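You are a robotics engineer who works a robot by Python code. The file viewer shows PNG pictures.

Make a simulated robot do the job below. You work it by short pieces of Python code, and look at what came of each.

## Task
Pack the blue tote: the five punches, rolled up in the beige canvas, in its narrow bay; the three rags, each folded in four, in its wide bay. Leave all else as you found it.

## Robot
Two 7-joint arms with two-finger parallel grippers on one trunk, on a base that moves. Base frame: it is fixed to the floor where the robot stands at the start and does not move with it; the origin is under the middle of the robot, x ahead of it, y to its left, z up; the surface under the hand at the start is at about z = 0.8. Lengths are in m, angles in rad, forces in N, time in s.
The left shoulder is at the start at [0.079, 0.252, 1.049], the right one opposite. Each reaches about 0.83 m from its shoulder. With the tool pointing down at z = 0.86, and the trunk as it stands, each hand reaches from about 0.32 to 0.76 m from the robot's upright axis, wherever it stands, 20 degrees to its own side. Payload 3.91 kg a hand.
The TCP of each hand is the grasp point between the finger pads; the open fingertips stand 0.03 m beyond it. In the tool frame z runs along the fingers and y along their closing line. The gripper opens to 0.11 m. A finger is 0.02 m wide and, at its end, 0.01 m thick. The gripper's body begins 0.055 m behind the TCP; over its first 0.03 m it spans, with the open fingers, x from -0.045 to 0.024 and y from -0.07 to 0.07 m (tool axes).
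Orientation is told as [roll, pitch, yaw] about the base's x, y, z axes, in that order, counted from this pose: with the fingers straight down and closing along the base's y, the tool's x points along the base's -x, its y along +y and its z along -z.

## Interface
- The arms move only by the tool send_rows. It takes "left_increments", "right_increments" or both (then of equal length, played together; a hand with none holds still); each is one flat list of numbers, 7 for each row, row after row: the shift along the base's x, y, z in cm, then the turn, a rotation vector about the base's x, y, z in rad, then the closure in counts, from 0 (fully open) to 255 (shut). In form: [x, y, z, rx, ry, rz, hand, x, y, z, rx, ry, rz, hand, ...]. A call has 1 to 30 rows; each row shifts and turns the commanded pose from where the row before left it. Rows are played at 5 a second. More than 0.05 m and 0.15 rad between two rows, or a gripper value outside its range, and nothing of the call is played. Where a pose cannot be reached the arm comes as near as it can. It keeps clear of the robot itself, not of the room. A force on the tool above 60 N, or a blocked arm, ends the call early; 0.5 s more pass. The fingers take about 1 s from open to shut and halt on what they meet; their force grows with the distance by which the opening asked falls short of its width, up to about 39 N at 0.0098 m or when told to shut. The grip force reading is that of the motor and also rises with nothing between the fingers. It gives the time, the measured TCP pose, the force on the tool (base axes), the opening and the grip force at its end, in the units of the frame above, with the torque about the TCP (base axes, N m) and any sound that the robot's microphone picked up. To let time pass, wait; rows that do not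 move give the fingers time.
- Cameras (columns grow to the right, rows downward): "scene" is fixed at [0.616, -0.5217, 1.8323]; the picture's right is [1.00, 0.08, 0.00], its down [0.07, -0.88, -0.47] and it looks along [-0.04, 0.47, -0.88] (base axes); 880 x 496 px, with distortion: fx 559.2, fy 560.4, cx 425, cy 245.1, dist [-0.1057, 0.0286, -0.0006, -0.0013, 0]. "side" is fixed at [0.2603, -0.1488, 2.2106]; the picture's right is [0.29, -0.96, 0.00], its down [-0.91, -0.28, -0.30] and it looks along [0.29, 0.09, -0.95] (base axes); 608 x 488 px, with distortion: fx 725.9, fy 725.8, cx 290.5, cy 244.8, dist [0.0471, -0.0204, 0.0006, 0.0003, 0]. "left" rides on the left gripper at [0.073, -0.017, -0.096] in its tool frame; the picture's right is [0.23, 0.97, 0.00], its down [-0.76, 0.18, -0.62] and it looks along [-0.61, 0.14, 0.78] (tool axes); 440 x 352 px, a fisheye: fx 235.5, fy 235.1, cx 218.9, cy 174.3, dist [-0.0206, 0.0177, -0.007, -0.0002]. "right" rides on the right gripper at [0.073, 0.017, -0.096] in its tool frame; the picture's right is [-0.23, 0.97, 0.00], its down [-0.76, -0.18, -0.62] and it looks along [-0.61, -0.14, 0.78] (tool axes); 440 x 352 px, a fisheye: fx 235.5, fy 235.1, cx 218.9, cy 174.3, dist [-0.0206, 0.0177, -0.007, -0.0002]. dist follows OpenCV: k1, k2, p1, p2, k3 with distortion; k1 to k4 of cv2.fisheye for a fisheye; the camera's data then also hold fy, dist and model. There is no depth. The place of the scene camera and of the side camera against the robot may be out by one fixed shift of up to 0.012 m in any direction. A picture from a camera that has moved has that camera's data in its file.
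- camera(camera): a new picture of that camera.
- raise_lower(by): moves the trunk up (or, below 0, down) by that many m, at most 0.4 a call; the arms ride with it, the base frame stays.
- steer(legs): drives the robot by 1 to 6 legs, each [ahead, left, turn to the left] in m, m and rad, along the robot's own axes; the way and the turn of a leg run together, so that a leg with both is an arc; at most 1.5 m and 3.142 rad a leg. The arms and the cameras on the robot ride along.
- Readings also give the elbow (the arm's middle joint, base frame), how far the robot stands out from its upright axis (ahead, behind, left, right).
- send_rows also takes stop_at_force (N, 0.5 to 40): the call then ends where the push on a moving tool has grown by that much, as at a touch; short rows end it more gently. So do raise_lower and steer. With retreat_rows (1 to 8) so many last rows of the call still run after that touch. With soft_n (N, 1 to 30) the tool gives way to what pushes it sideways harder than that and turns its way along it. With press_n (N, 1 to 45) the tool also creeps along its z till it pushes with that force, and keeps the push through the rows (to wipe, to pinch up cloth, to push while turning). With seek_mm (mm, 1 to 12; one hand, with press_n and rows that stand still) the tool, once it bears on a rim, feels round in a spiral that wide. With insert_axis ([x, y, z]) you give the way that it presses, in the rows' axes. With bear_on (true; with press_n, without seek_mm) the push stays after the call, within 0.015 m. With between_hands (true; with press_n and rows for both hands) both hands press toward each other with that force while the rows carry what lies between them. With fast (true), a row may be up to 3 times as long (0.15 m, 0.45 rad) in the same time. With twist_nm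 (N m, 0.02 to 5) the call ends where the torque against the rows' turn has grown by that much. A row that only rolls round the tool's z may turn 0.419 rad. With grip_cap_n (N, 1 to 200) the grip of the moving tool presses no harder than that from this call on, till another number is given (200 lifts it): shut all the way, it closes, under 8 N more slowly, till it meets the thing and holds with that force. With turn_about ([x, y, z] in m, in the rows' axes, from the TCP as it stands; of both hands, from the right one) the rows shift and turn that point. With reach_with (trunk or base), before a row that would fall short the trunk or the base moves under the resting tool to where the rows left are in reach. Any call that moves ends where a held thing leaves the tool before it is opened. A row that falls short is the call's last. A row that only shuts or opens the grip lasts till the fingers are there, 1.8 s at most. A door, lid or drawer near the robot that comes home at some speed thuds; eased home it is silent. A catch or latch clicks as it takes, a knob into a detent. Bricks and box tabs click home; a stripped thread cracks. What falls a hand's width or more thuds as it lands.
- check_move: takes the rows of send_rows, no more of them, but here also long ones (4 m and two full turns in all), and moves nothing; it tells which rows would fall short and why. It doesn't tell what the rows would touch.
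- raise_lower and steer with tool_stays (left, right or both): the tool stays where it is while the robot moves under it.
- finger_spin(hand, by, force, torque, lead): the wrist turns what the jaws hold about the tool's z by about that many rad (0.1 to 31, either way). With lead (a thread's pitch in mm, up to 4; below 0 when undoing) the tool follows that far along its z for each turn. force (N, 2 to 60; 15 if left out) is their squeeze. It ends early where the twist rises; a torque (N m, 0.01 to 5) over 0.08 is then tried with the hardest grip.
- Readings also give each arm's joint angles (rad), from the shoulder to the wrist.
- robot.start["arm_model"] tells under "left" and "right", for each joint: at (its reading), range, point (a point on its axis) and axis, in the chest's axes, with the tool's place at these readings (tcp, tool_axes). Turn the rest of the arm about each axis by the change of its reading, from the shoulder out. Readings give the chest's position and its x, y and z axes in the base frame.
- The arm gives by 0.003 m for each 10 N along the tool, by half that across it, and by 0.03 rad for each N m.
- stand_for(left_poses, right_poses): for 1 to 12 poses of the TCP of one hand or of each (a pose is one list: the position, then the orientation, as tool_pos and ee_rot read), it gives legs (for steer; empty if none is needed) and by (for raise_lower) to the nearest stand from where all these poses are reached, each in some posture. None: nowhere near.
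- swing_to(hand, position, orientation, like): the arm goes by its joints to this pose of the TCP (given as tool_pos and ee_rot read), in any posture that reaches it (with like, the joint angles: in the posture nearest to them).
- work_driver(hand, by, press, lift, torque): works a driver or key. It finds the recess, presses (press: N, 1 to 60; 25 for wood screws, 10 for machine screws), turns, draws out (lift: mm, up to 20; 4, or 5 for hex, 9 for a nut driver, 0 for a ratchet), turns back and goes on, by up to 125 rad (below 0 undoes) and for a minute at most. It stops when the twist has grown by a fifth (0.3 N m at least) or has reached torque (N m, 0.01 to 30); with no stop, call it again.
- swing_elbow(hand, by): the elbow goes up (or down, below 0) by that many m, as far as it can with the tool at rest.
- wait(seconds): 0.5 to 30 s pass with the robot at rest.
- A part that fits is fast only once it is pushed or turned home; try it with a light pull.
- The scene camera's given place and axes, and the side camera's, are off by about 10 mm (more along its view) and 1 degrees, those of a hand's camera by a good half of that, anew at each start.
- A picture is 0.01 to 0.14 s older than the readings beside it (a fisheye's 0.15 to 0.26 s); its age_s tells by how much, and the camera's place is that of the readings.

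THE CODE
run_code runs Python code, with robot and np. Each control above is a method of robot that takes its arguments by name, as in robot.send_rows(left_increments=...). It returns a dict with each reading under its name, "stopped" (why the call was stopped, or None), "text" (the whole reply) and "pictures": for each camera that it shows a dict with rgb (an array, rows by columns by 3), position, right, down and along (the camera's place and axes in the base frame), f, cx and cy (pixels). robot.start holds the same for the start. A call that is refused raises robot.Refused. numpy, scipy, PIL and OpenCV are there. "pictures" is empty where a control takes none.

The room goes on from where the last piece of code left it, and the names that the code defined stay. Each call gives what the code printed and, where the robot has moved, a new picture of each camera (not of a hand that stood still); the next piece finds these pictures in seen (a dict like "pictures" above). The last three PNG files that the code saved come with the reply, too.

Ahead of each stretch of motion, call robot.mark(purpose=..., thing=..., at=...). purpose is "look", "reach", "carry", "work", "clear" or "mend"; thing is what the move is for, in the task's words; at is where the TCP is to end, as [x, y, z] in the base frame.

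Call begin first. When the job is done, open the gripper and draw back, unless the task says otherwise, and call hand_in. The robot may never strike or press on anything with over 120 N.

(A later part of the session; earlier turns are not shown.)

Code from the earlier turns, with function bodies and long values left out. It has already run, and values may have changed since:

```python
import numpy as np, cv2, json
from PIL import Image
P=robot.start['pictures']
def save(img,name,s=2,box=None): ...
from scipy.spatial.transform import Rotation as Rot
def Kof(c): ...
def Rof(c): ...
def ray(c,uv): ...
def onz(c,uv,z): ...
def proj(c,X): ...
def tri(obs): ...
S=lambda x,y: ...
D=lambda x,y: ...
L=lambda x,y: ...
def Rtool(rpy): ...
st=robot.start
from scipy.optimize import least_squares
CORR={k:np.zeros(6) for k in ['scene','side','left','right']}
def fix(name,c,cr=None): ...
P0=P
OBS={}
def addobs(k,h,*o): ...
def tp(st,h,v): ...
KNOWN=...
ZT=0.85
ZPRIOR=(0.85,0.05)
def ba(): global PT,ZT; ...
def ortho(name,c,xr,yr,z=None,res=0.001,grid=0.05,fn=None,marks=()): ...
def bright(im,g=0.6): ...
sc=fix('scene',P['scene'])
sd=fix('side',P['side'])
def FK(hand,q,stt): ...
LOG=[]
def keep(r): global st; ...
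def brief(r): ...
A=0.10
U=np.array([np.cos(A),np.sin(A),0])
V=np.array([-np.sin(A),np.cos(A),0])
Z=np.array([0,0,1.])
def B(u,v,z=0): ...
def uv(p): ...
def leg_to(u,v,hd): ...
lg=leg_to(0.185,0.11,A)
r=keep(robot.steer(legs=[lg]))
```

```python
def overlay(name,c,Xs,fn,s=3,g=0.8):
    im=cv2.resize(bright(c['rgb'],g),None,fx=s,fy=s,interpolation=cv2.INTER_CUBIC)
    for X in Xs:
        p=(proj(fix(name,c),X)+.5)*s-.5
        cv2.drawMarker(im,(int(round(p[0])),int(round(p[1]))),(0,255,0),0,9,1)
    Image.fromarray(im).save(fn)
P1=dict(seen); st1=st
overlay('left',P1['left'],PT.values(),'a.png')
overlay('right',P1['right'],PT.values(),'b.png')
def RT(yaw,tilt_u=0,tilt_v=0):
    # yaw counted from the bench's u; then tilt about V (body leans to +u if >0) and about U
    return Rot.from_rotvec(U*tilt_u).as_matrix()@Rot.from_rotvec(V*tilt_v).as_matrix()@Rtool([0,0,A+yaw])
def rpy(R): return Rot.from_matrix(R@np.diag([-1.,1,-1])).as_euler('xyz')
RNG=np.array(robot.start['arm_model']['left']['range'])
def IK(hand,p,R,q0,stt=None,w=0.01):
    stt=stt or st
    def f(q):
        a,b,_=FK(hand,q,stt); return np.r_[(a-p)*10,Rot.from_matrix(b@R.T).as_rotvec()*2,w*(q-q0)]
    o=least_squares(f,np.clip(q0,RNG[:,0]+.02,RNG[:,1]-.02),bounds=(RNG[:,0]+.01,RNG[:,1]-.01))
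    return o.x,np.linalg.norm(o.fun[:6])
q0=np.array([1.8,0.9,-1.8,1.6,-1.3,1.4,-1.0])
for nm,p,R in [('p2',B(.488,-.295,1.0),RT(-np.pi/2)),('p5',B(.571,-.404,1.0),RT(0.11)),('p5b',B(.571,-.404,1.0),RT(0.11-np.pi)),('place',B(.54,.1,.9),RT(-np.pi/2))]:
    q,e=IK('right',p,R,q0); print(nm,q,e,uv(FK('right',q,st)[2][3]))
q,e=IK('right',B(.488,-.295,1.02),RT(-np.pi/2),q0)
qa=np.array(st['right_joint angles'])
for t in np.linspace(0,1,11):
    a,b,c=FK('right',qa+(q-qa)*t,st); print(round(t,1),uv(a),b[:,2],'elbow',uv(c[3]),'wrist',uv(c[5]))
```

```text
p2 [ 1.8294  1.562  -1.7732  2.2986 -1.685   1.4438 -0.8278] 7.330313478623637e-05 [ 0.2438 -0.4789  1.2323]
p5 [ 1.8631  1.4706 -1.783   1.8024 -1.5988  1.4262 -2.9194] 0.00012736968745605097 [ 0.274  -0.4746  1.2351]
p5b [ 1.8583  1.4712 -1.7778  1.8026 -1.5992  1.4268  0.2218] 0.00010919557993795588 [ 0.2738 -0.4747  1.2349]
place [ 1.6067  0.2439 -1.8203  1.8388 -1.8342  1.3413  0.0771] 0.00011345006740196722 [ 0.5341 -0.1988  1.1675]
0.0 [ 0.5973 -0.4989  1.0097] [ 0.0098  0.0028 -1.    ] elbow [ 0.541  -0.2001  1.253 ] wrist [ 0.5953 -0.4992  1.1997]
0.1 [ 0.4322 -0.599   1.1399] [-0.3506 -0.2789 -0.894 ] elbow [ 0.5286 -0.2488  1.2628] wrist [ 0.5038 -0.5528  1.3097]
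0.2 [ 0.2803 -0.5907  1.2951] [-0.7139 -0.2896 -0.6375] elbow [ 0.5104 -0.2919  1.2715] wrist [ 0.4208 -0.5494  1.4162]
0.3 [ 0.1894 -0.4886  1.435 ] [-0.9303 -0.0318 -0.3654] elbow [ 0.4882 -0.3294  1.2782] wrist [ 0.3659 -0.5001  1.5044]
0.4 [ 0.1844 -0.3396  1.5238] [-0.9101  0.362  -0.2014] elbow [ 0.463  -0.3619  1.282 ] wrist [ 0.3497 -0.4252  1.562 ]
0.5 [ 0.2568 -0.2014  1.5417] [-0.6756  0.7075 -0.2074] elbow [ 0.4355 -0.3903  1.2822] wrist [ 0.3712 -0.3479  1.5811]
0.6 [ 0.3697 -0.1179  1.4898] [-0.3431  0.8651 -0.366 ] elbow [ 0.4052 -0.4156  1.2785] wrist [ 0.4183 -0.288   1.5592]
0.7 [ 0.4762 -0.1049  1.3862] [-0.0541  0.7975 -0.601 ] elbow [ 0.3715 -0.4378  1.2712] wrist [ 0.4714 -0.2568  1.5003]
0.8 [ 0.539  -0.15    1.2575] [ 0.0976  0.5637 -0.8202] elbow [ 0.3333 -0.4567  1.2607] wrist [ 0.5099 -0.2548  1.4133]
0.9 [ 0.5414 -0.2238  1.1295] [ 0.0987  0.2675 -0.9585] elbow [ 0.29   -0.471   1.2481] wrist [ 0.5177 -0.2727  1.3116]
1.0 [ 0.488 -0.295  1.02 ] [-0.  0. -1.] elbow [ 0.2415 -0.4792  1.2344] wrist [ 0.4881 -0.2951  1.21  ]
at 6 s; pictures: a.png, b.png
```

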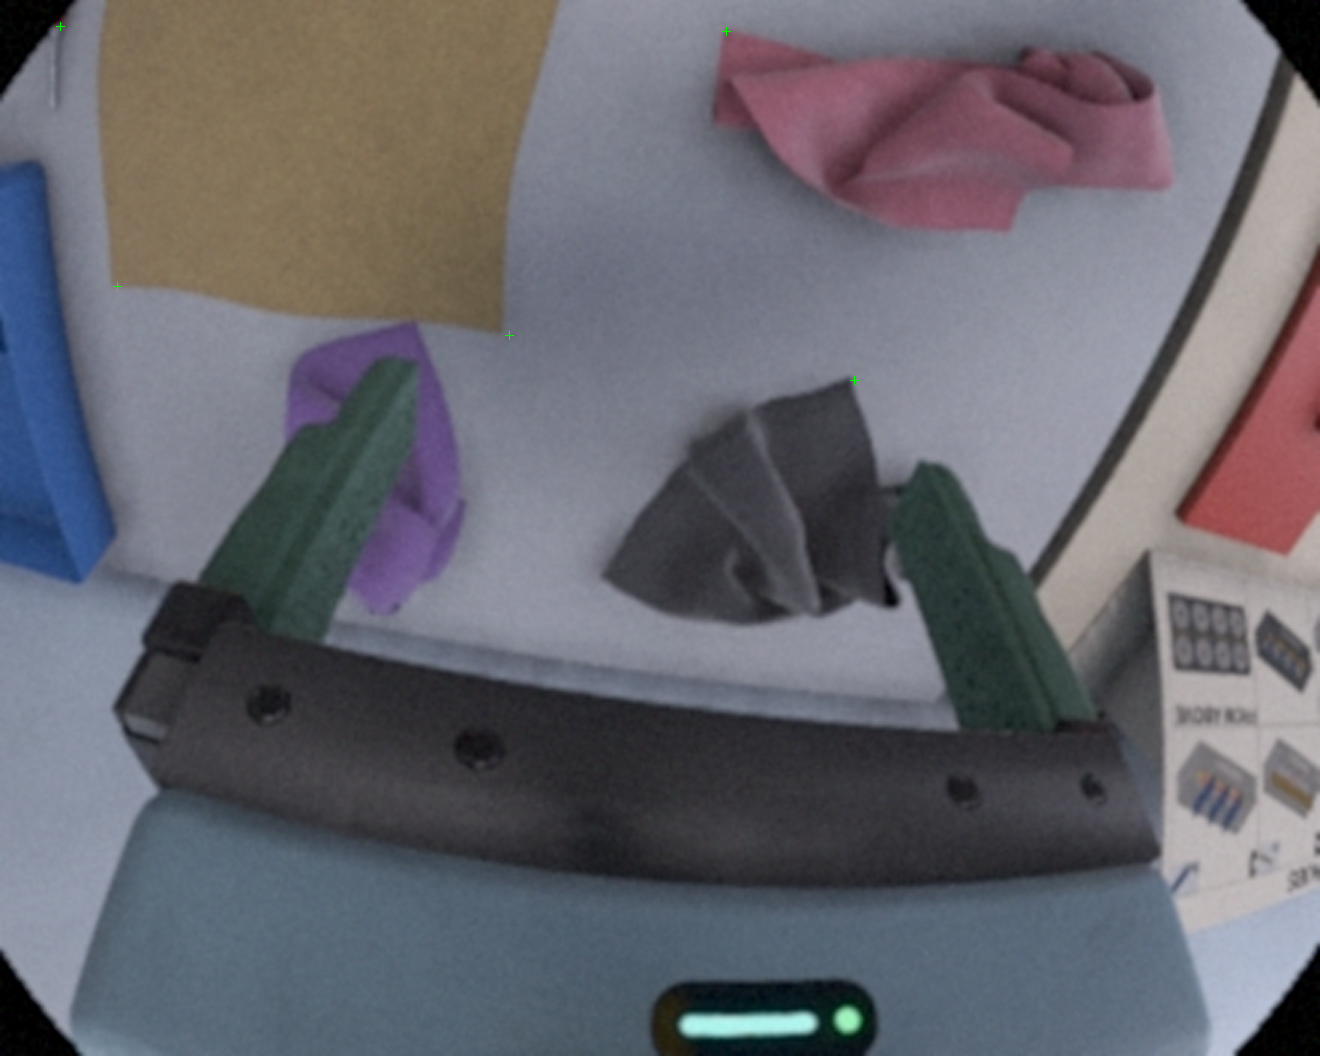

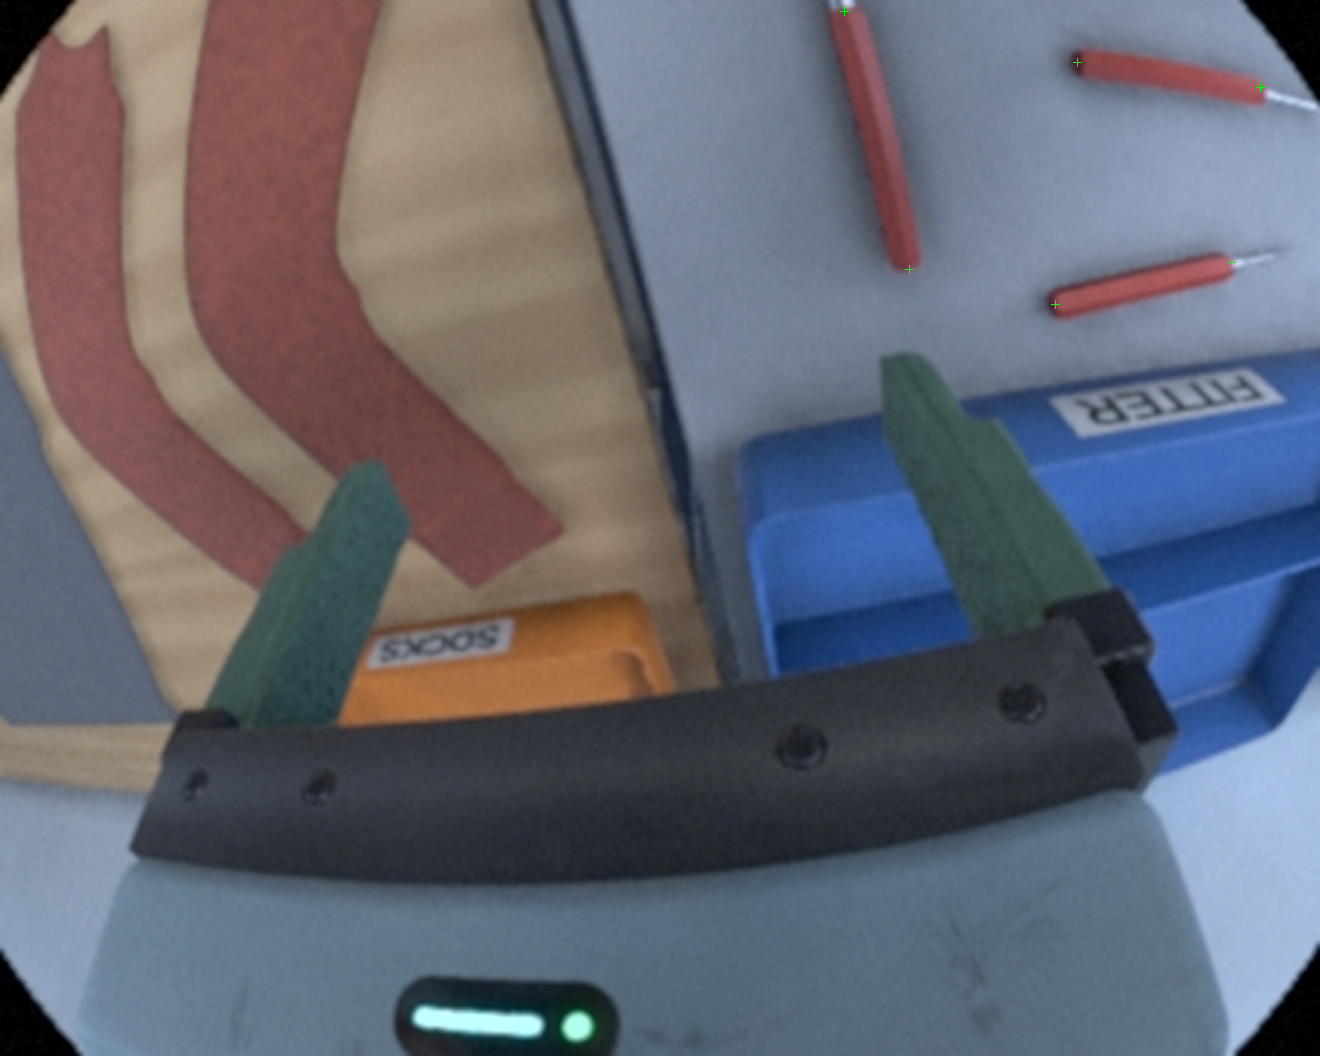

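```python
addobs('cv_fr',0.001,('left',P1['left'],L(111,288)))
addobs('cv_fl',0.001,('left',P1['left'],L(502,332)))
addobs('pink_c',0.002,('left',P1['left'],L(726,32)))
addobs('grey_c',0.002,('left',P1['left'],L(852,379)))
addobs('p5_sh',0.006,('right',P1['right'],L(846,9)))
addobs('p5_butt',0.006,('right',P1['right'],L(907,266)))
addobs('p3_butt',0.006,('right',P1['right'],L(1077,62)))
addobs('p3_sh',0.006,('right',P1['right'],L(1264,94)))
addobs('p4_butt',0.006,('right',P1['right'],L(1055,304)))
addobs('p4_sh',0.006,('right',P1['right'],L(1232,264)))
ba()
for k in PT: print(k,uv(PT[k]),max(np.abs(proj(fix(n,c),PT[k])-u_).max() for n,c,u_ in OBS[k][1]).round(1))
from scipy.spatial.transform import Slerp
from scipy.interpolate import PchipInterpolator
GR={'left':0.,'right':0.}
def cnt(w): return float(np.clip(255*(1-w/0.11),0,255))
def cur(h): return np.array(st[h+'_tool_pos']),Rtool(st[h+'_ee_rot'])
def path(h,wps,start=None):
    """wps: list of (n_rows,pos,R,width); None keeps the last. Smooth (pchip) through the waypoints."""
    p,R=start[:2] if start else cur(h); g=start[2] if start else GR[h]
    ts=[0];ps=[p];Rs=[R];gs=[g]
    for n,p_,R_,w in wps:
        ts.append(ts[-1]+n);ps.append(ps[-1] if p_ is None else np.array(p_,float));Rs.append(Rs[-1] if R_ is None else R_);gs.append(gs[-1] if w is None else cnt(w))
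    t=np.arange(ts[-1]+1)
    Pp=PchipInterpolator(ts,np.array(ps))(t) if len(ts)>2 else np.array([np.interp(t,ts,np.array(ps)[:,i]) for i in range(3)]).T
    RR=Slerp(ts,Rot.from_matrix(np.array(Rs)))(t); G=np.interp(t,ts,gs)
    rows=np.array([np.r_[(Pp[i+1]-Pp[i])*100,(RR[i+1]*RR[i].inv()).as_rotvec(),round(G[i+1])] for i in range(len(t)-1)])
    return rows
def rows_kw(left=None,right=None):
    rs={h:path(h,w) if not isinstance(w,np.ndarray) else w for h,w in(('left',left),('right',right)) if w is not None}
    n=max(len(x) for x in rs.values())
    for h in rs:
        while len(rs[h])<n: rs[h]=np.vstack([rs[h],np.r_[np.zeros(6),rs[h][-1,6]]])
    return rs,n
def go(left=None,right=None,show=True,**kw):
    rs,n=rows_kw(left,right)
    for h,x in rs.items():
        a=np.linalg.norm(x[:,:3],axis=1).max();b=np.linalg.norm(x[:,3:6],axis=1).max()
        k=3 if kw.get('fast') else 1
        assert a<=5*k and b<=.15*k,(h,a,b,np.linalg.norm(x[:,:3],axis=1),np.linalg.norm(x[:,3:6],axis=1))
    m=int(np.ceil(n/np.ceil(n/30)))
    for i in range(0,n,m):
        r=keep(robot.send_rows(**{h+'_increments':[float(v) for v in x[i:i+m].ravel()] for h,x in rs.items()},**kw))
        for h in rs: GR[h]=rs[h][i:i+m][-1,6]
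        if r['stopped']: break
    if show: rep(r,list(rs))
    return r
def rep(r,hs=('left','right')):
    print('t',r['time'],'stopped:',r['stopped'])
    for h in hs: print(' ',h,'uvz',uv(np.array(r[h+'_tool_pos'])),'rpy',r[h+'_ee_rot'],'w',r[h+'_width'],'gf',r[h+'_grasp_force'],'F',r[h+'_wrist_force'],'T',r[h+'_ft_torque'],'q',r[h+'_joint angles'])
    known=('time','left_','right_','trunk travel','robot x','stands out','chest')
    for l in r['text'].split('\n'):
        if l.strip() and not l.startswith(known): print('  !',l)
def chk(left=None,right=None):
    rs,n=rows_kw(left,right)
    k=int(np.ceil(n/30))
    if k>1:
        for h,x in rs.items():
            o=[]
            for i in range(0,n,k):
                y=x[i:i+k];R=Rot.identity()
                for z in y:R=Rot.from_rotvec(z[3:6])*R
                o.append(np.r_[y[:,:3].sum(0),R.as_rotvec(),y[-1,6]])
            rs[h]=np.array(o)
    print(robot.check_move(**{h+'_increments':[float(v) for v in x.ravel()] for h,x in rs.items()})['text'])
chk(right=[(12,B(.488,-.295,.95),RT(-np.pi/2),.03),(12,B(.54,.1,.9),None,None)])
chk(left=[(12,B(.547,-.062,.95),RT(0),.03),(12,B(.54,.1,.9),RT(np.pi/2),None)])
```

```text
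cost 25.127845611949407 193 ZT 0.8468696927871155 +- 0.0024079057650698036 pt sd [0.0018 0.0019 0.0026]
{'scene': array([ 0.0018,  0.0068, -0.0211,  0.0112,  0.0148,  0.0007]), 'side': array([-0.0077,  0.0015, -0.0019,  0.0011,  0.0023, -0.0005]), 'left': array([-0.0015, -0.0034, -0.0051,  0.0025,  0.0093, -0.0075]), 'right': array([ 0.007 , -0.0022, -0.0021, -0.0042, -0.0008,  0.0101])}
cv_nl [0.4624 0.244  0.8478] 0.2
cv_nr [ 0.4632 -0.0197  0.8479] 0.1
cv_fl [0.766  0.24   0.8481] 1.1
cv_fr [ 0.766  -0.0228  0.8481] 1.4
p1_butt [ 0.4968 -0.0612  0.8526] 0.4
p1_sh [ 0.5966 -0.0623  0.8528] 1.1
p3_sh [ 0.5472 -0.2187  0.8533] 1.4
p3_tip [ 0.5501 -0.1686  0.8529] 1.2
p2_tip [ 0.4878 -0.1968  0.8528] 1.0
p4_sh [ 0.6299 -0.2326  0.8531] 0.3
p5_tip [ 0.4683 -0.4149  0.8525] 1.0
p5_sh [ 0.5193 -0.4095  0.8529] 1.9
p5_butt [ 0.6194 -0.3988  0.8529] 1.3
p2_butt [ 0.4876 -0.3491  0.8529] 0.6
p3_butt [ 0.5419 -0.3204  0.8528] 0.5
p4_butt [ 0.6426 -0.3336  0.8529] 0.6
tab_nr [ 0.4348 -0.4985  0.8465] 1.7
p2_sh [ 0.4876 -0.2483  0.8532] 0.6
grey_c [0.7486 0.4326 0.8488] 0.3
pink_c [0.586  0.3144 0.8487] 0.3
right hand would fall short: row 14, 15, 16, 17, 18, 19, 20, 21, 22, 23, 24 (row 14: the arm would meet the robot's body; short by 0.006 m and 0.0 rad; another posture of the arm reaches the last pose; with reach_with the robot looks for a place from which the rows are in reach)
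every row is in reach
at 6 s; pictures: scene, side
```

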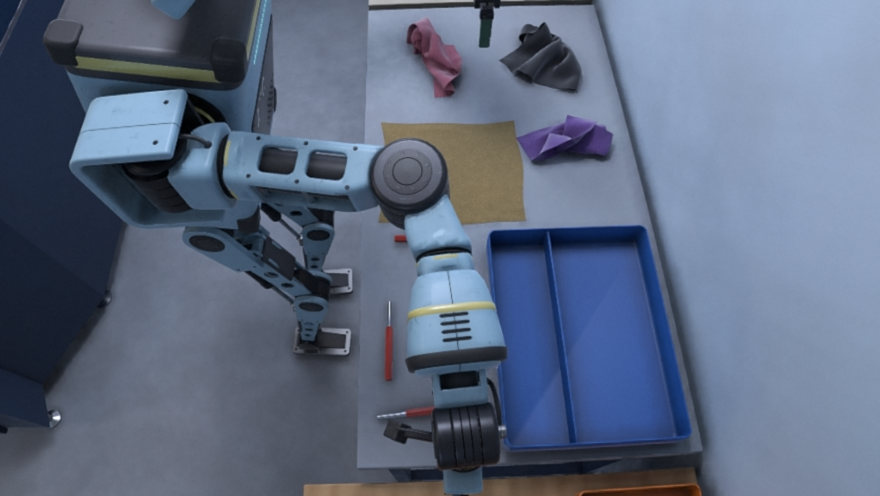

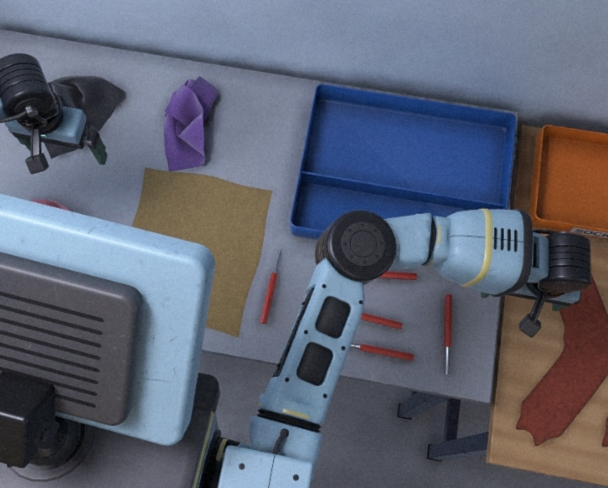

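```python
p=B(.545,-.263,1.02);R=RT(-np.pi/2-0.052)
q,e=IK('right',p,R,q0);print(q,e)
robot.mark(purpose='reach',thing='punch',at=list(map(float,p)))
try:
    r=keep(robot.swing_to(hand='right',position=list(map(float,p)),orientation=list(map(float,rpy(R))),like=list(map(float,q))))
    rep(r)
except robot.Refused as ex: print('refused',ex)
```

```text
[ 1.898   1.3486 -1.7733  2.1636 -1.6114  1.472  -0.7049] 6.300450935998798e-05
t 14.5 stopped: None
  left uvz [0.6802 0.3072 1.1002] rpy [0.005, 0.002, 0.11] w 0.11 gf 0.0 F [-0.2, 0.2, 0.0] T [-0.03, -0.03, 0.0] q [2.183, 0.648, -1.951, 1.676, -1.281, 1.41, -2.187]
  right uvz [ 0.5454 -0.263   1.0205] rpy [0.002, 0.002, -1.529] w 0.11 gf 0.1 F [0.1, 0.0, 0.0] T [0.0, 0.02, 0.0] q [1.885, 1.354, -1.754, 2.168, -1.613, 1.477, -0.7]
at 15 s; pictures: scene, right, side
```

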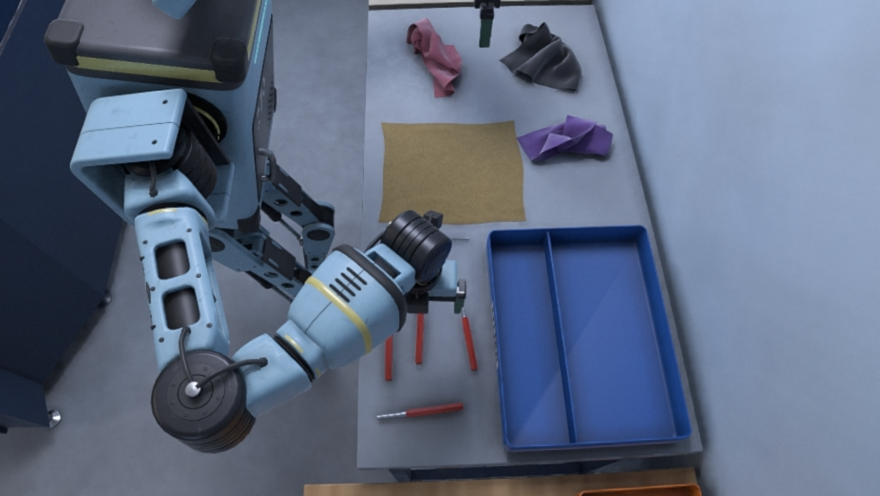

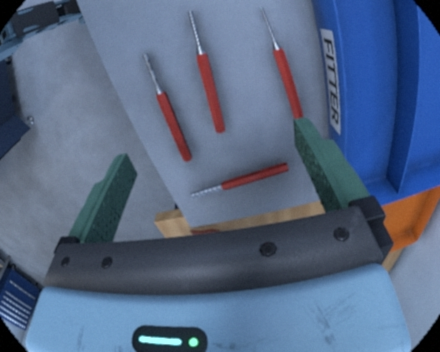

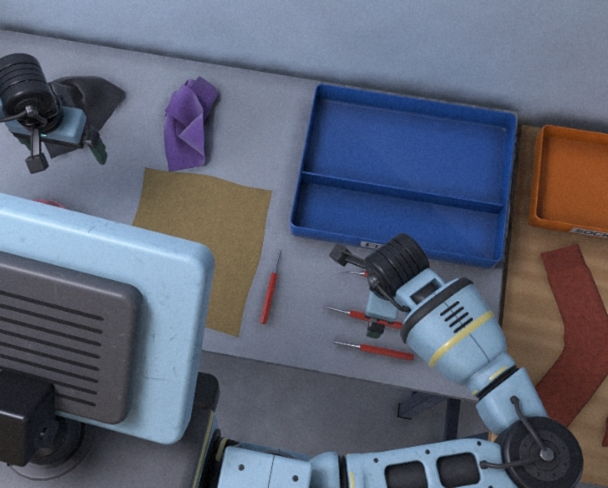

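```python
P2=dict(seen); st2=st
overlay('right',P2['right'],PT.values(),'a.png')
def orthoB(name,c,ur,vr,z=None,res=0.0005,grid=0.05,fn=None,marks=(),g=0.75):
    z=ZT if z is None else z
    us=np.arange(ur[1],ur[0],-res); vs=np.arange(vr[1],vr[0],-res)
    VV,UU=np.meshgrid(vs,us)
    X=UU.reshape(-1,1)*U+VV.reshape(-1,1)*V+z*Z
    m=proj(fix(name,c),X).reshape(*UU.shape,2).astype(np.float32)
    im=bright(cv2.remap(c['rgb'],m[...,0],m[...,1],cv2.INTER_CUBIC),g)
    if grid:
        ov=im.copy(); gu=np.arange(np.ceil(ur[0]/grid),ur[1]/grid)*grid; gv=np.arange(np.ceil(vr[0]/grid),vr[1]/grid)*grid
        for x in gu: k=int(round((ur[1]-x)/res)); cv2.line(ov,(0,k),(im.shape[1],k),(255,255,255),1)
        for y in gv: k=int(round((vr[1]-y)/res)); cv2.line(ov,(k,0),(k,im.shape[0]),(255,255,255),1)
        im=cv2.addWeighted(im,.75,ov,.25,0)
        for x in gu: cv2.putText(im,'%.2f'%x,(0,int(round((ur[1]-x)/res))-2),0,.45,(255,255,0),1)
        for y in gv: cv2.putText(im,'%.2f'%y,(int(round((vr[1]-y)/res))+1,12),0,.45,(255,255,0),1)
    for m in marks: cv2.drawMarker(im,(int(round((vr[1]-m[1])/res)),int(round((ur[1]-m[0])/res))),(0,255,0),0,10,1)
    if fn: Image.fromarray(im).save(fn)
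    return im
orthoB('right',P2['right'],(.42,.72),(-.48,-.12),z=ZT+.006,res=.0003,fn='b.png',marks=[uv(p) for p in PT.values()]);
```

```text
at 15 s; pictures: a.png, b.png
```

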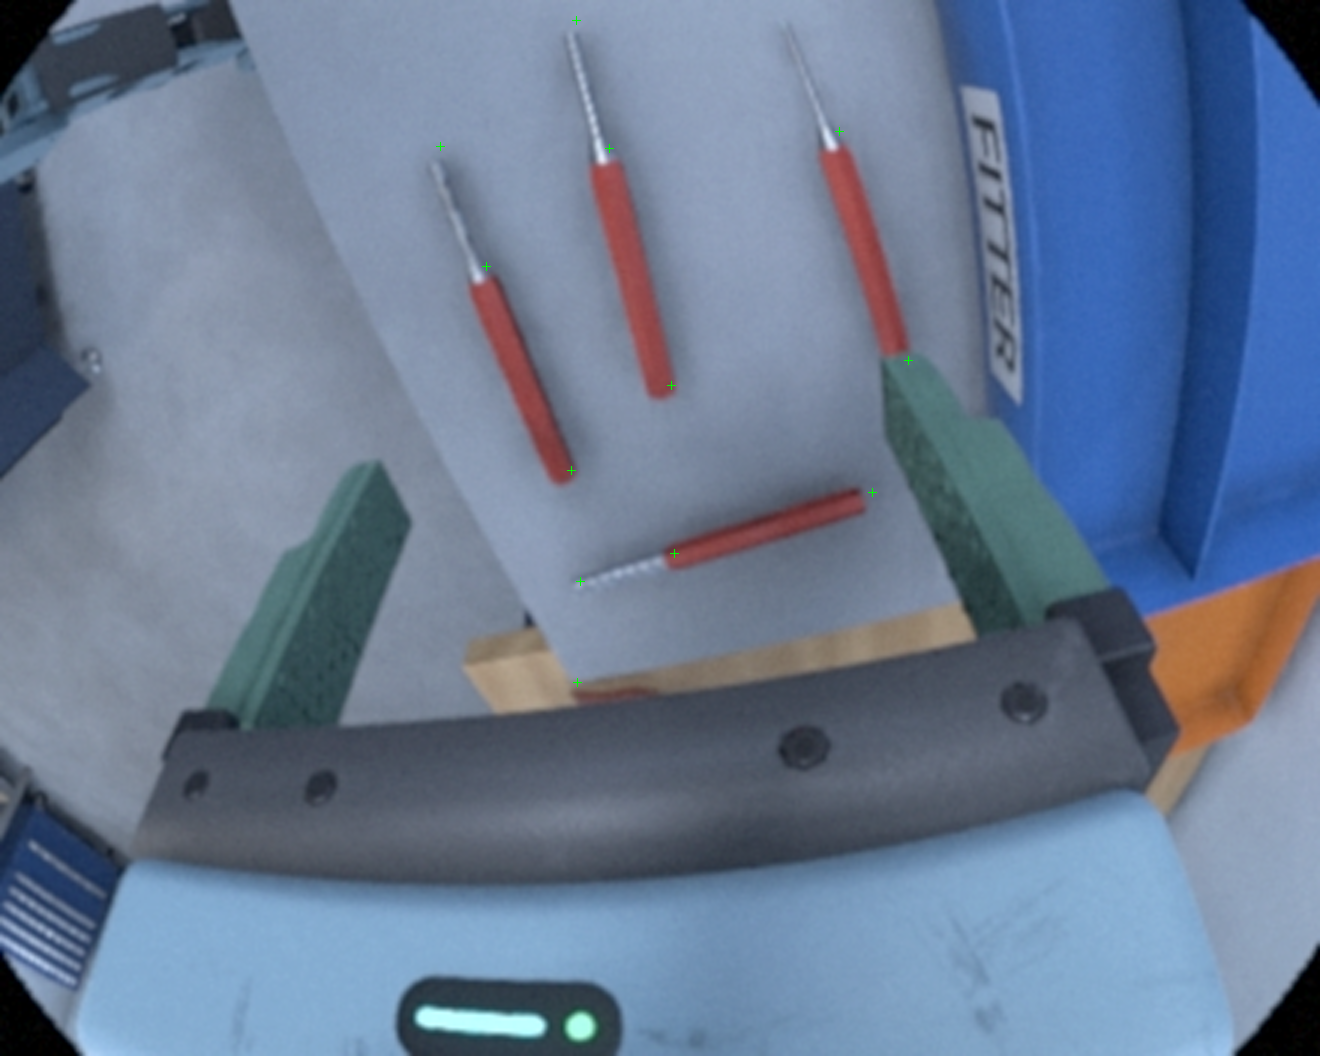

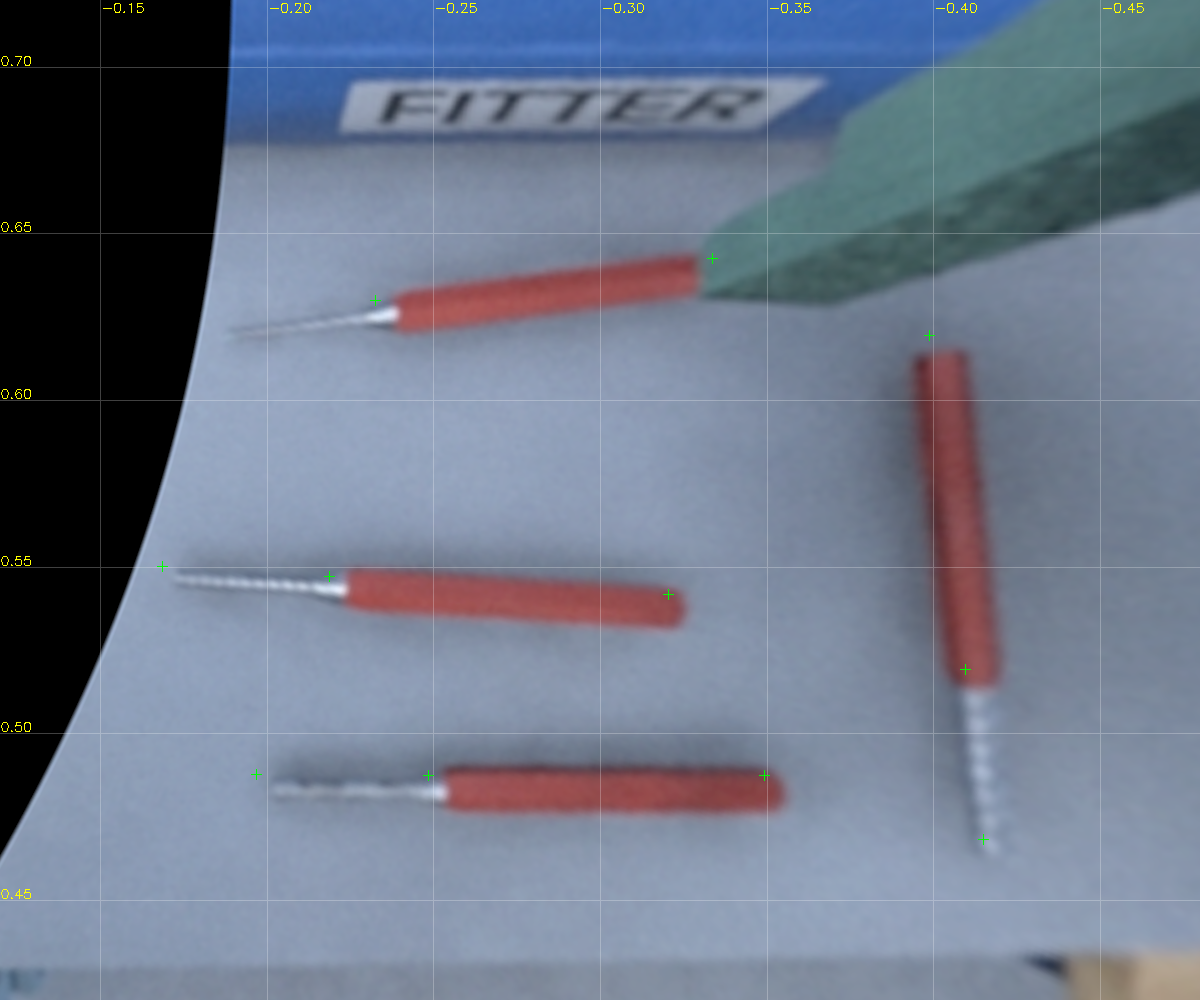

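```python
addobs('p5_sh',0.006,('right',P2['right'],L(667,560)))
addobs('p5_butt',0.006,('right',P2['right'],L(863,500)))
addobs('p3_butt',0.006,('right',P2['right'],L(662,394)))
addobs('p3_sh',0.006,('right',P2['right'],L(605,162)))
addobs('p3_tip',0.006,('right',P2['right'],L(572,31)))
addobs('p2_butt',0.006,('right',P2['right'],L(563,481)))
addobs('p2_sh',0.006,('right',P2['right'],L(482,280)))
addobs('p2_tip',0.006,('right',P2['right'],L(435,160)))
addobs('p4_sh',0.006,('right',P2['right'],L(833,149)))
def ba():
    global ZT,PT,VOFF
    names=list(CORR); ks=list(OBS)
    views=[]
    for k in ks:
        for n,c,_ in OBS[k][1]:
            if n in('left','right') and id(c) not in views: views.append(id(c))
    nv=len(views);o0=25+3*nv
    x0=np.r_[np.concatenate([CORR[n] for n in names]),ZT,np.zeros(3*nv),np.concatenate([tri([(fix(n,c),u_) for n,c,u_ in OBS[k][1]])[0] for k in ks])]
    def res(x):
        cr={n:x[6*i:6*i+6] for i,n in enumerate(names)}; r=[]; cache={}
        def cam(n,c):
            if id(c) not in cache: cache[id(c)]=fix(n,c,cr[n])
            return cache[id(c)]
        for n in names:
            s=(np.array([.01,.01,.015,.012,.012,.012]) if n in('scene','side') else np.array([.004,.004,.005,.007,.007,.007]))
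            r+=list(cr[n]/s)
        r.append((x[24]-ZPRIOR[0])/ZPRIOR[1]); r+=list(x[25:o0]/0.002)
        for j,k in enumerate(ks):
            X=x[o0+3*j:o0+3+3*j]
            if OBS[k][0] is not None: r.append((X[2]-x[24]-OBS[k][0])/0.001)
            for n,c,u_ in OBS[k][1]:
                d=x[25+3*views.index(id(c)):][:3] if id(c) in views else 0
                r+=list((proj(cam(n,c),X-d)-u_)/(0.6 if n in('scene','side') else 0.8))
        for n,c,X,u_,s in KNOWN: r+=list((proj(cam(n,c),X)-u_)/s)
        return np.array(r)
    o=least_squares(res,x0,loss='soft_l1')
    for i,n in enumerate(names): CORR[n]=o.x[6*i:6*i+6]
    ZT=o.x[24]; PT={k:o.x[o0+3*j:o0+3+3*j] for j,k in enumerate(ks)}; VOFF=o.x[25:o0].reshape(-1,3)
    print('cost',o.cost,len(o.fun),'ZT',ZT); print(CORR); print(VOFF)
# the fingertips' corners, as both hand cameras see them
KNOWN=[k for k in KNOWN if k[0] in('scene','side')]
s0=robot.start
for h,uvs in (('left',[(417,397),(904,492)]),('right',[(395,492),(883,395)])):
    for s,u_ in zip((-1,1),uvs): KNOWN.append((h,P0[h],tp(s0,h,[0,s*.055,.03]),L(*u_),0.8))
ba()
c=fix('right',P2['right'])
PU={}
for k,a,b in [('p3',(662,394),(605,162)),('p2',(563,481),(482,280)),('p5',(863,500),(667,560)),('p4',(899,362),(833,149))]:
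    a=uv(onz(c,L(*a),ZT+.006));b=uv(onz(c,L(*b),ZT+.006));PU[k]=(a,b);print(k,a,b,np.linalg.norm(a-b),uv(PT[k+'_butt']),uv(PT[k+'_sh']))
def grasp_of(k,d=0.056):
    a,b=PU[k];e=(b-a)/np.linalg.norm(b-a);g=b-(0.1-d)*e
    return g,np.arctan2(e[1],e[0])
g,ang=grasp_of('p3');print(g,ang)
robot.mark(purpose='reach',thing='punch',at=list(map(float,B(g[0],g[1],ZT+.032))))
go(right=[(5,B(g[0],g[1],ZT+.045),RT(ang-np.pi),0.036)])
go(right=[(5,B(g[0],g[1],ZT+.02),None,None)],stop_at_force=2.5)
```

```text
cost 32.880081382288594 226 ZT 0.8481846382149761
{'scene': array([ 0.0004,  0.0095, -0.0213,  0.009 ,  0.0151, -0.0023]), 'side': array([-0.0051,  0.0011, -0.0032,  0.0025,  0.0036, -0.0029]), 'left': array([-0.0014, -0.0034, -0.0047,  0.001 ,  0.0102, -0.0096]), 'right': array([ 0.0065, -0.002 , -0.0029, -0.0067, -0.003 ,  0.0109])}
[[-0.0009 -0.0011  0.0023]
 [ 0.0001 -0.     -0.0004]
 [-0.001  -0.0002 -0.0007]
 [ 0.001   0.0026  0.0006]
 [ 0.0005  0.0002 -0.0007]]
p3 [ 0.5378 -0.3221  0.8542] [ 0.5443 -0.2225  0.8542] 0.09980343412265802 [ 0.5394 -0.3208  0.8538] [ 0.5453 -0.2197  0.8548]
p2 [ 0.4826 -0.3524  0.8542] [ 0.4841 -0.2523  0.8542] 0.10011598098260775 [ 0.4848 -0.3497  0.8546] [ 0.4855 -0.2494  0.8548]
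p5 [ 0.6149 -0.4004  0.8542] [ 0.5156 -0.411   0.8542] 0.09986505972983425 [ 0.6166 -0.3993  0.8541] [ 0.5169 -0.4098  0.854 ]
p4 [ 0.6389 -0.3319  0.8542] [ 0.6263 -0.2377  0.8542] 0.09508928551187415 [ 0.64   -0.3343  0.8542] [ 0.6275 -0.2341  0.8548]
[ 0.5414 -0.2664  0.8542] 1.5057384600778865
t 16.0 stopped: None
  right uvz [ 0.5414 -0.2662  0.8916] rpy [-0.004, -0.002, -1.525] w 0.0356 gf 0.1 F [0.2, 0.4, 0.6] T [-0.04, 0.04, 0.0] q [1.677, 1.271, -1.939, 2.054, -1.843, 1.168, -0.67]
  ! right joints allow a turn about the tool's z of: [3.665, -2.269]
t 17.3 stopped: stopped in row 4 (right hand): the force on the tool changed by as much as was asked; the commanded pose now lies on the row's line, as far along as the tool got
  right uvz [ 0.541  -0.2665  0.8823] rpy [-0.004, -0.002, -1.527] w 0.0354 gf 0.0 F [-0.6, -0.2, 0.8] T [-0.01, -0.02, 0.0] q [1.653, 1.26, -1.941, 2.039, -1.859, 1.147, -0.667]
  ! right joints allow a turn about the tool's z of: [3.665, -2.269]
  ! stopped in row 4 (right hand): the force on the tool changed by as much as was asked; the commanded pose now lies on the row's line, as far along as the tool got
at 17 s; pictures: scene, right, side
```

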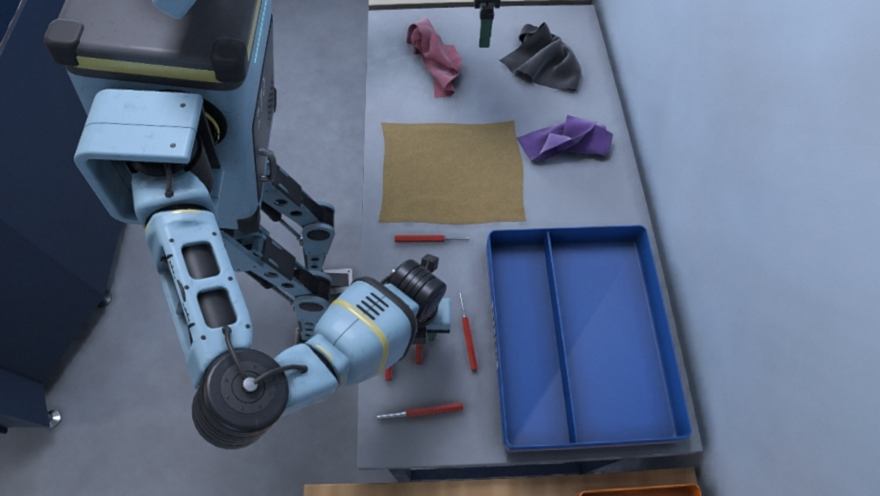

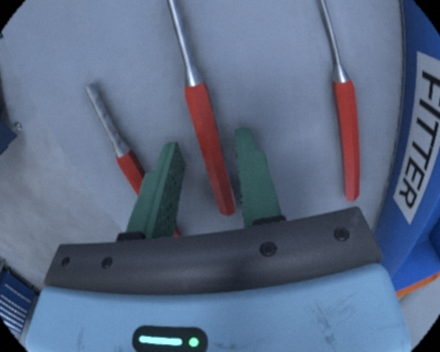

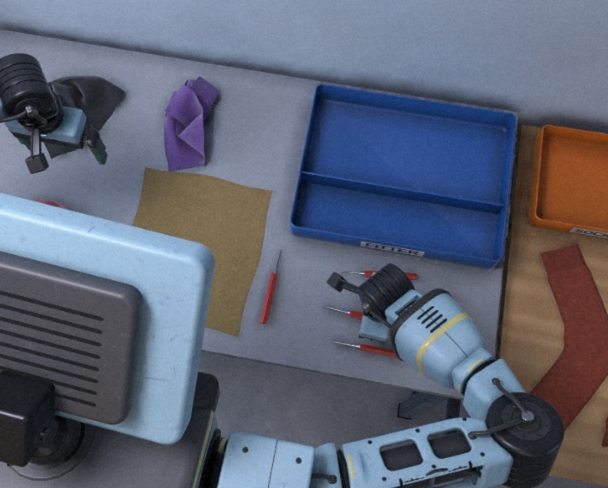

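```python
P3=dict(seen); st3=st
overlay('right',P3['right'],[tp(st,'right',[x,s*.0178,.03]) for x in(-.01,.01) for s in(-1,1)]+[tp(st,'right',[.01,s*.0278,.03]) for s in(-1,1)],'a.png',s=4)
c3=fix('right',P3['right']);c2=fix('right',P2['right'])
for a,b in [((195,85),(605,162)),((344,82),(833,149)),((125,153),(482,280)),((228,212),(662,394))]:
    X,e=tri([(c3,a),(c2,L(*b))]);print(uv(X),e)
orthoB('right',P3['right'],(.46,.66),(-.36,-.16),z=.858,res=.0002,fn='b.png',grid=.02);
```

```text
[ 0.5464 -0.2225  0.8603] [array([-3.1, -0.6]), array([1.5, 0.3])]
[ 0.6231 -0.2348  0.8702] [array([ 0.1, -0.1]), array([-0. ,  0.1])]
[ 0.4836 -0.2544  0.8501] [array([-1.7, -0.9]), array([0.9, 0.6])]
[ 0.5395 -0.3196  0.8595] [array([-1.3,  0.1]), array([ 0.8, -0.1])]
at 17 s; pictures: a.png, b.png
```

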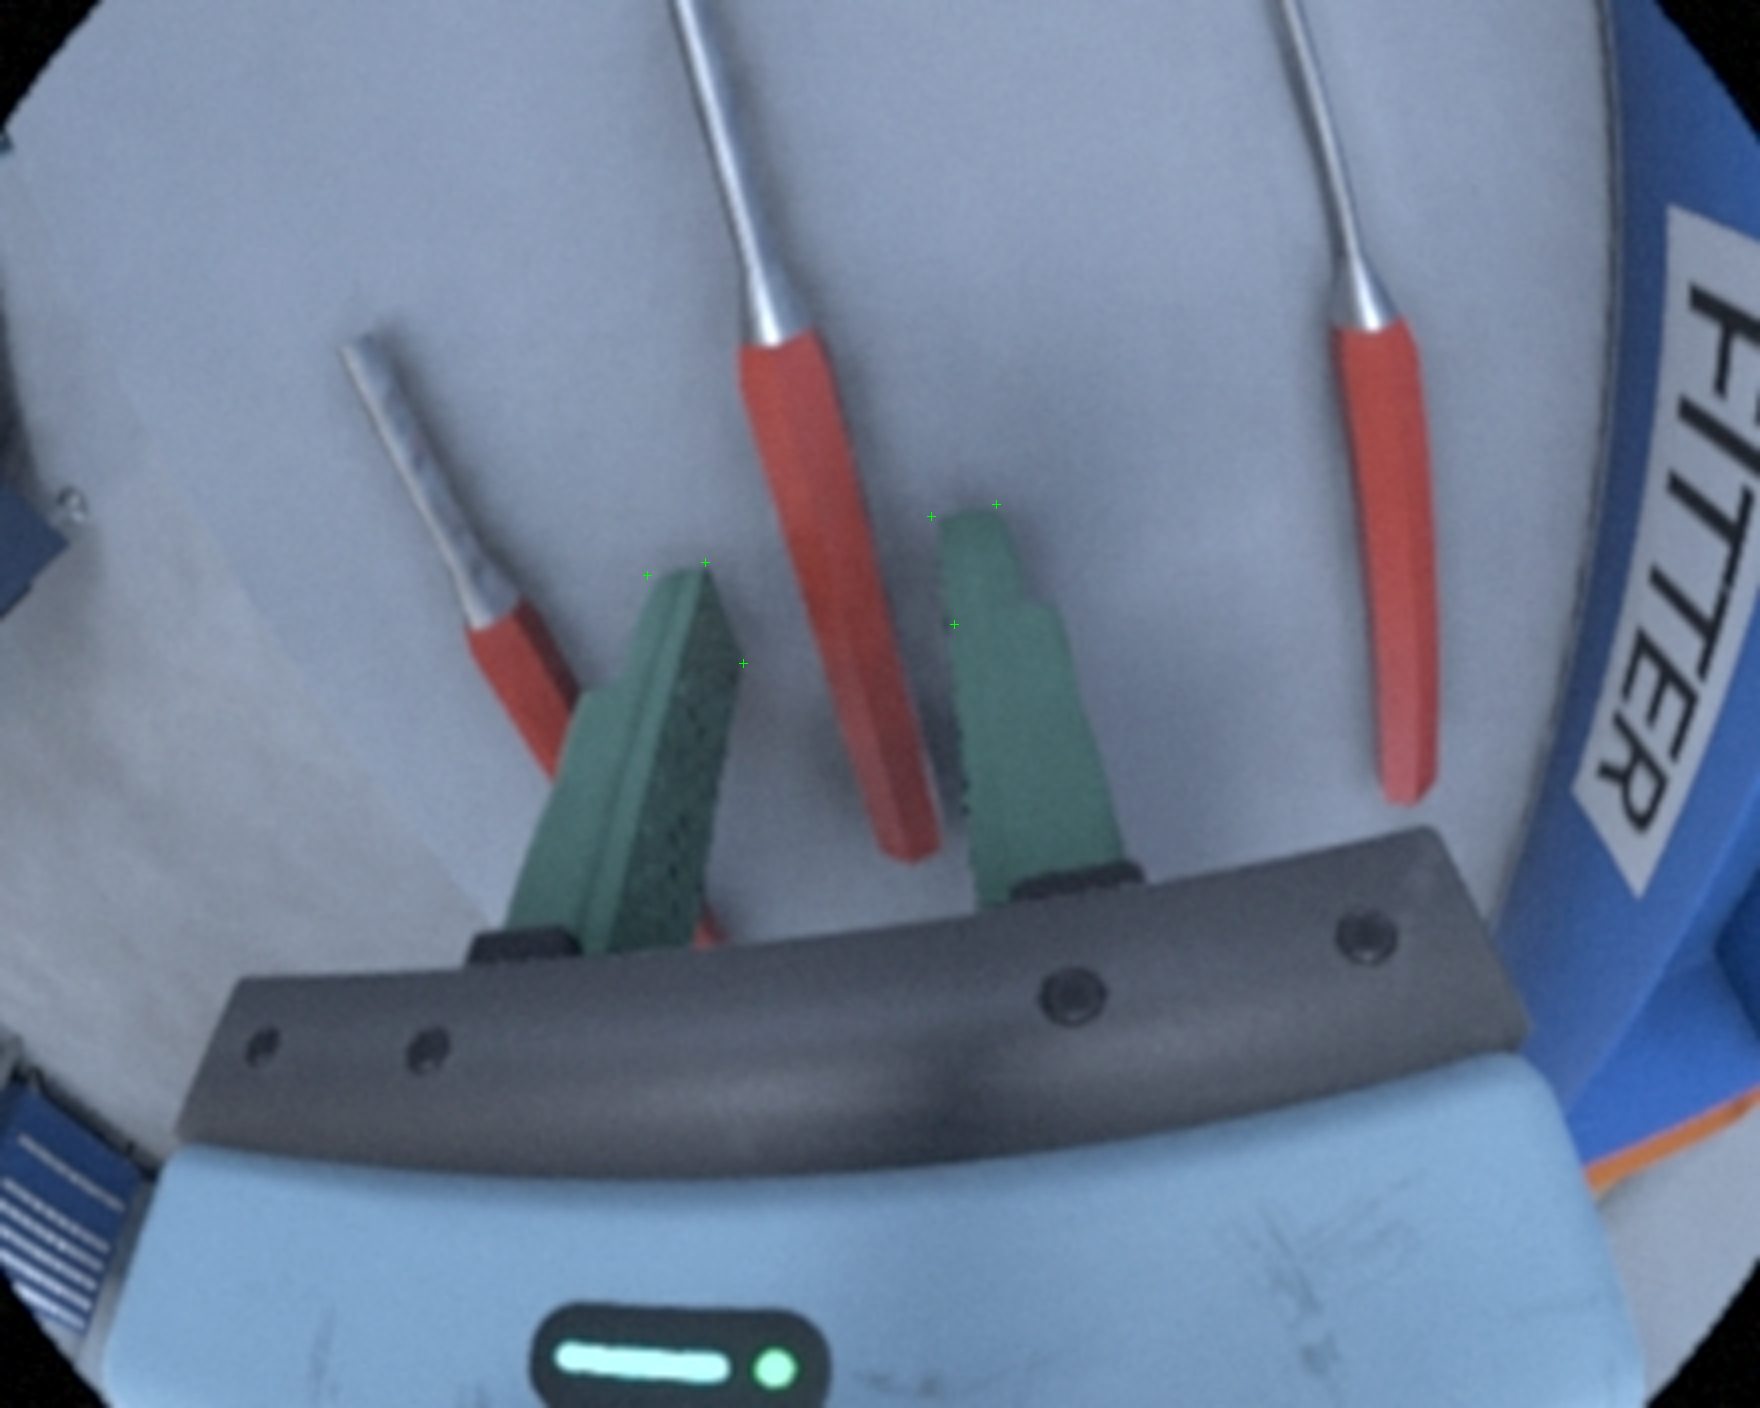

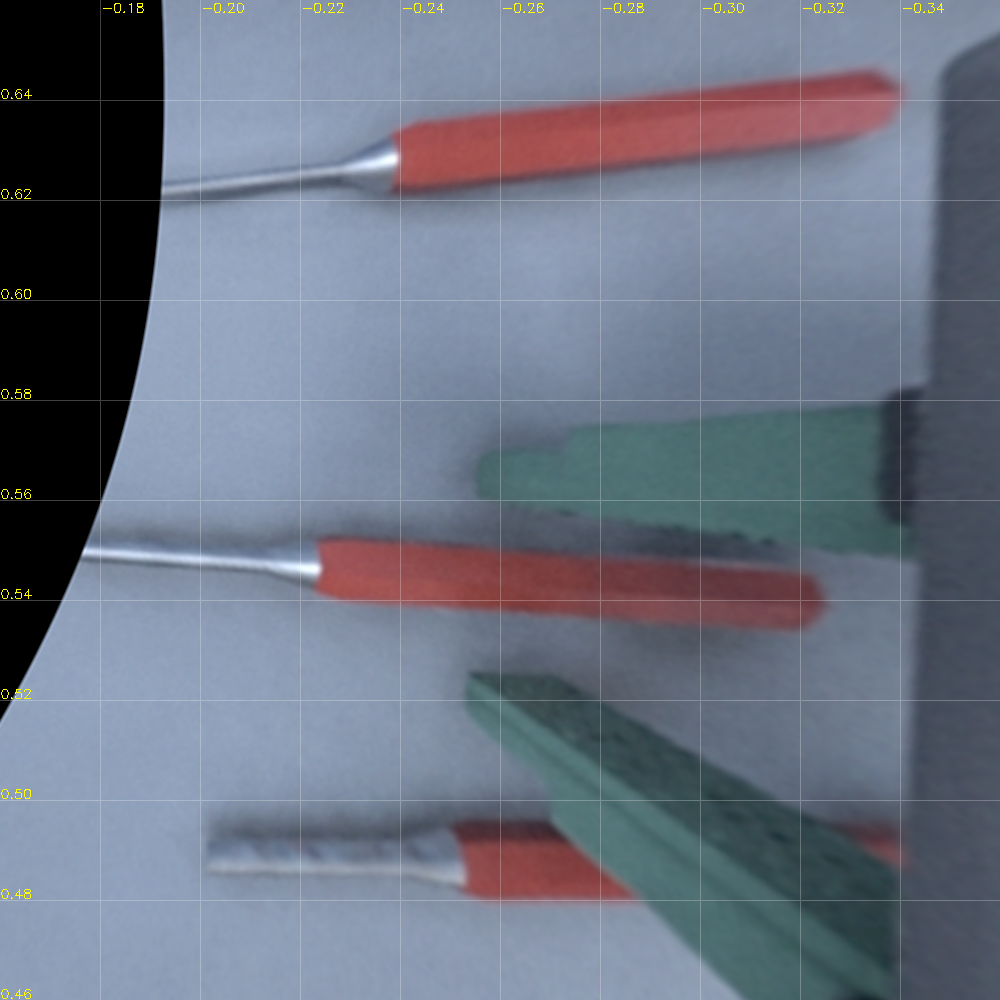

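```python
ZB=0.852; ZG=ZB+0.03
ZPRIOR=(0.851,0.001)
p=uv(cur('right')[0])
robot.mark(purpose='reach',thing='punch',at=list(map(float,B(.5425,p[1],ZG+.003))))
go(right=[(1,B(.5425,p[1],ZG+.003),None,.02),(1,None,None,0.0),(2,None,None,0.0)])
if st['right_width']>0.007:
    robot.mark(purpose='carry',thing='punch',at=list(map(float,B(.567,.100,ZG+.006))))
    go(right=[(3,B(.545,-.24,ZG+.05),None,None),(9,B(.567,.08,ZG+.05),RT(-np.pi/2),None),(3,B(.567,.100,ZG+.012),None,None)])
    go(right=[(3,B(.567,.100,ZG-.002),None,None)],stop_at_force=2.0)
```

```text
t 18.3 stopped: None
  right uvz [ 0.5427 -0.2666  0.8844] rpy [-0.004, -0.002, -1.527] w 0.0127 gf 40.0 F [0.2, 0.3, 0.0] T [-0.04, 0.03, 0.0] q [1.658, 1.26, -1.937, 2.037, -1.854, 1.152, -0.668]
  ! right joints allow a turn about the tool's z of: [3.665, -2.269]
t 21.8 stopped: None
  right uvz [0.5665 0.1    0.8937] rpy [0.0, -0.002, -1.477] w 0.0127 gf 39.4 F [0.0, -0.4, -0.5] T [0.05, 0.01, 0.0] q [1.597, 0.237, -1.81, 1.745, -1.82, 1.332, -0.003]
  ! right joints allow a turn about the tool's z of: [3.491, -2.967]
t 23.1 stopped: stopped in row 3 (right hand): the force on the tool changed by as much as was asked; the commanded pose now lies on the row's line, as far along as the tool got
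  right uvz [0.5678 0.1001 0.8842] rpy [0.0, -0.002, -1.477] w 0.0127 gf 38.9 F [0.3, 0.4, 0.1] T [-0.08, 0.03, 0.0] q [1.581, 0.232, -1.819, 1.726, -1.833, 1.318, -0.012]
  ! right joints allow a turn about the tool's z of: [3.491, -2.967]
  ! stopped in row 3 (right hand): the force on the tool changed by as much as was asked; the commanded pose now lies on the row's line, as far along as the tool got
at 23 s; pictures: scene, right, side
```

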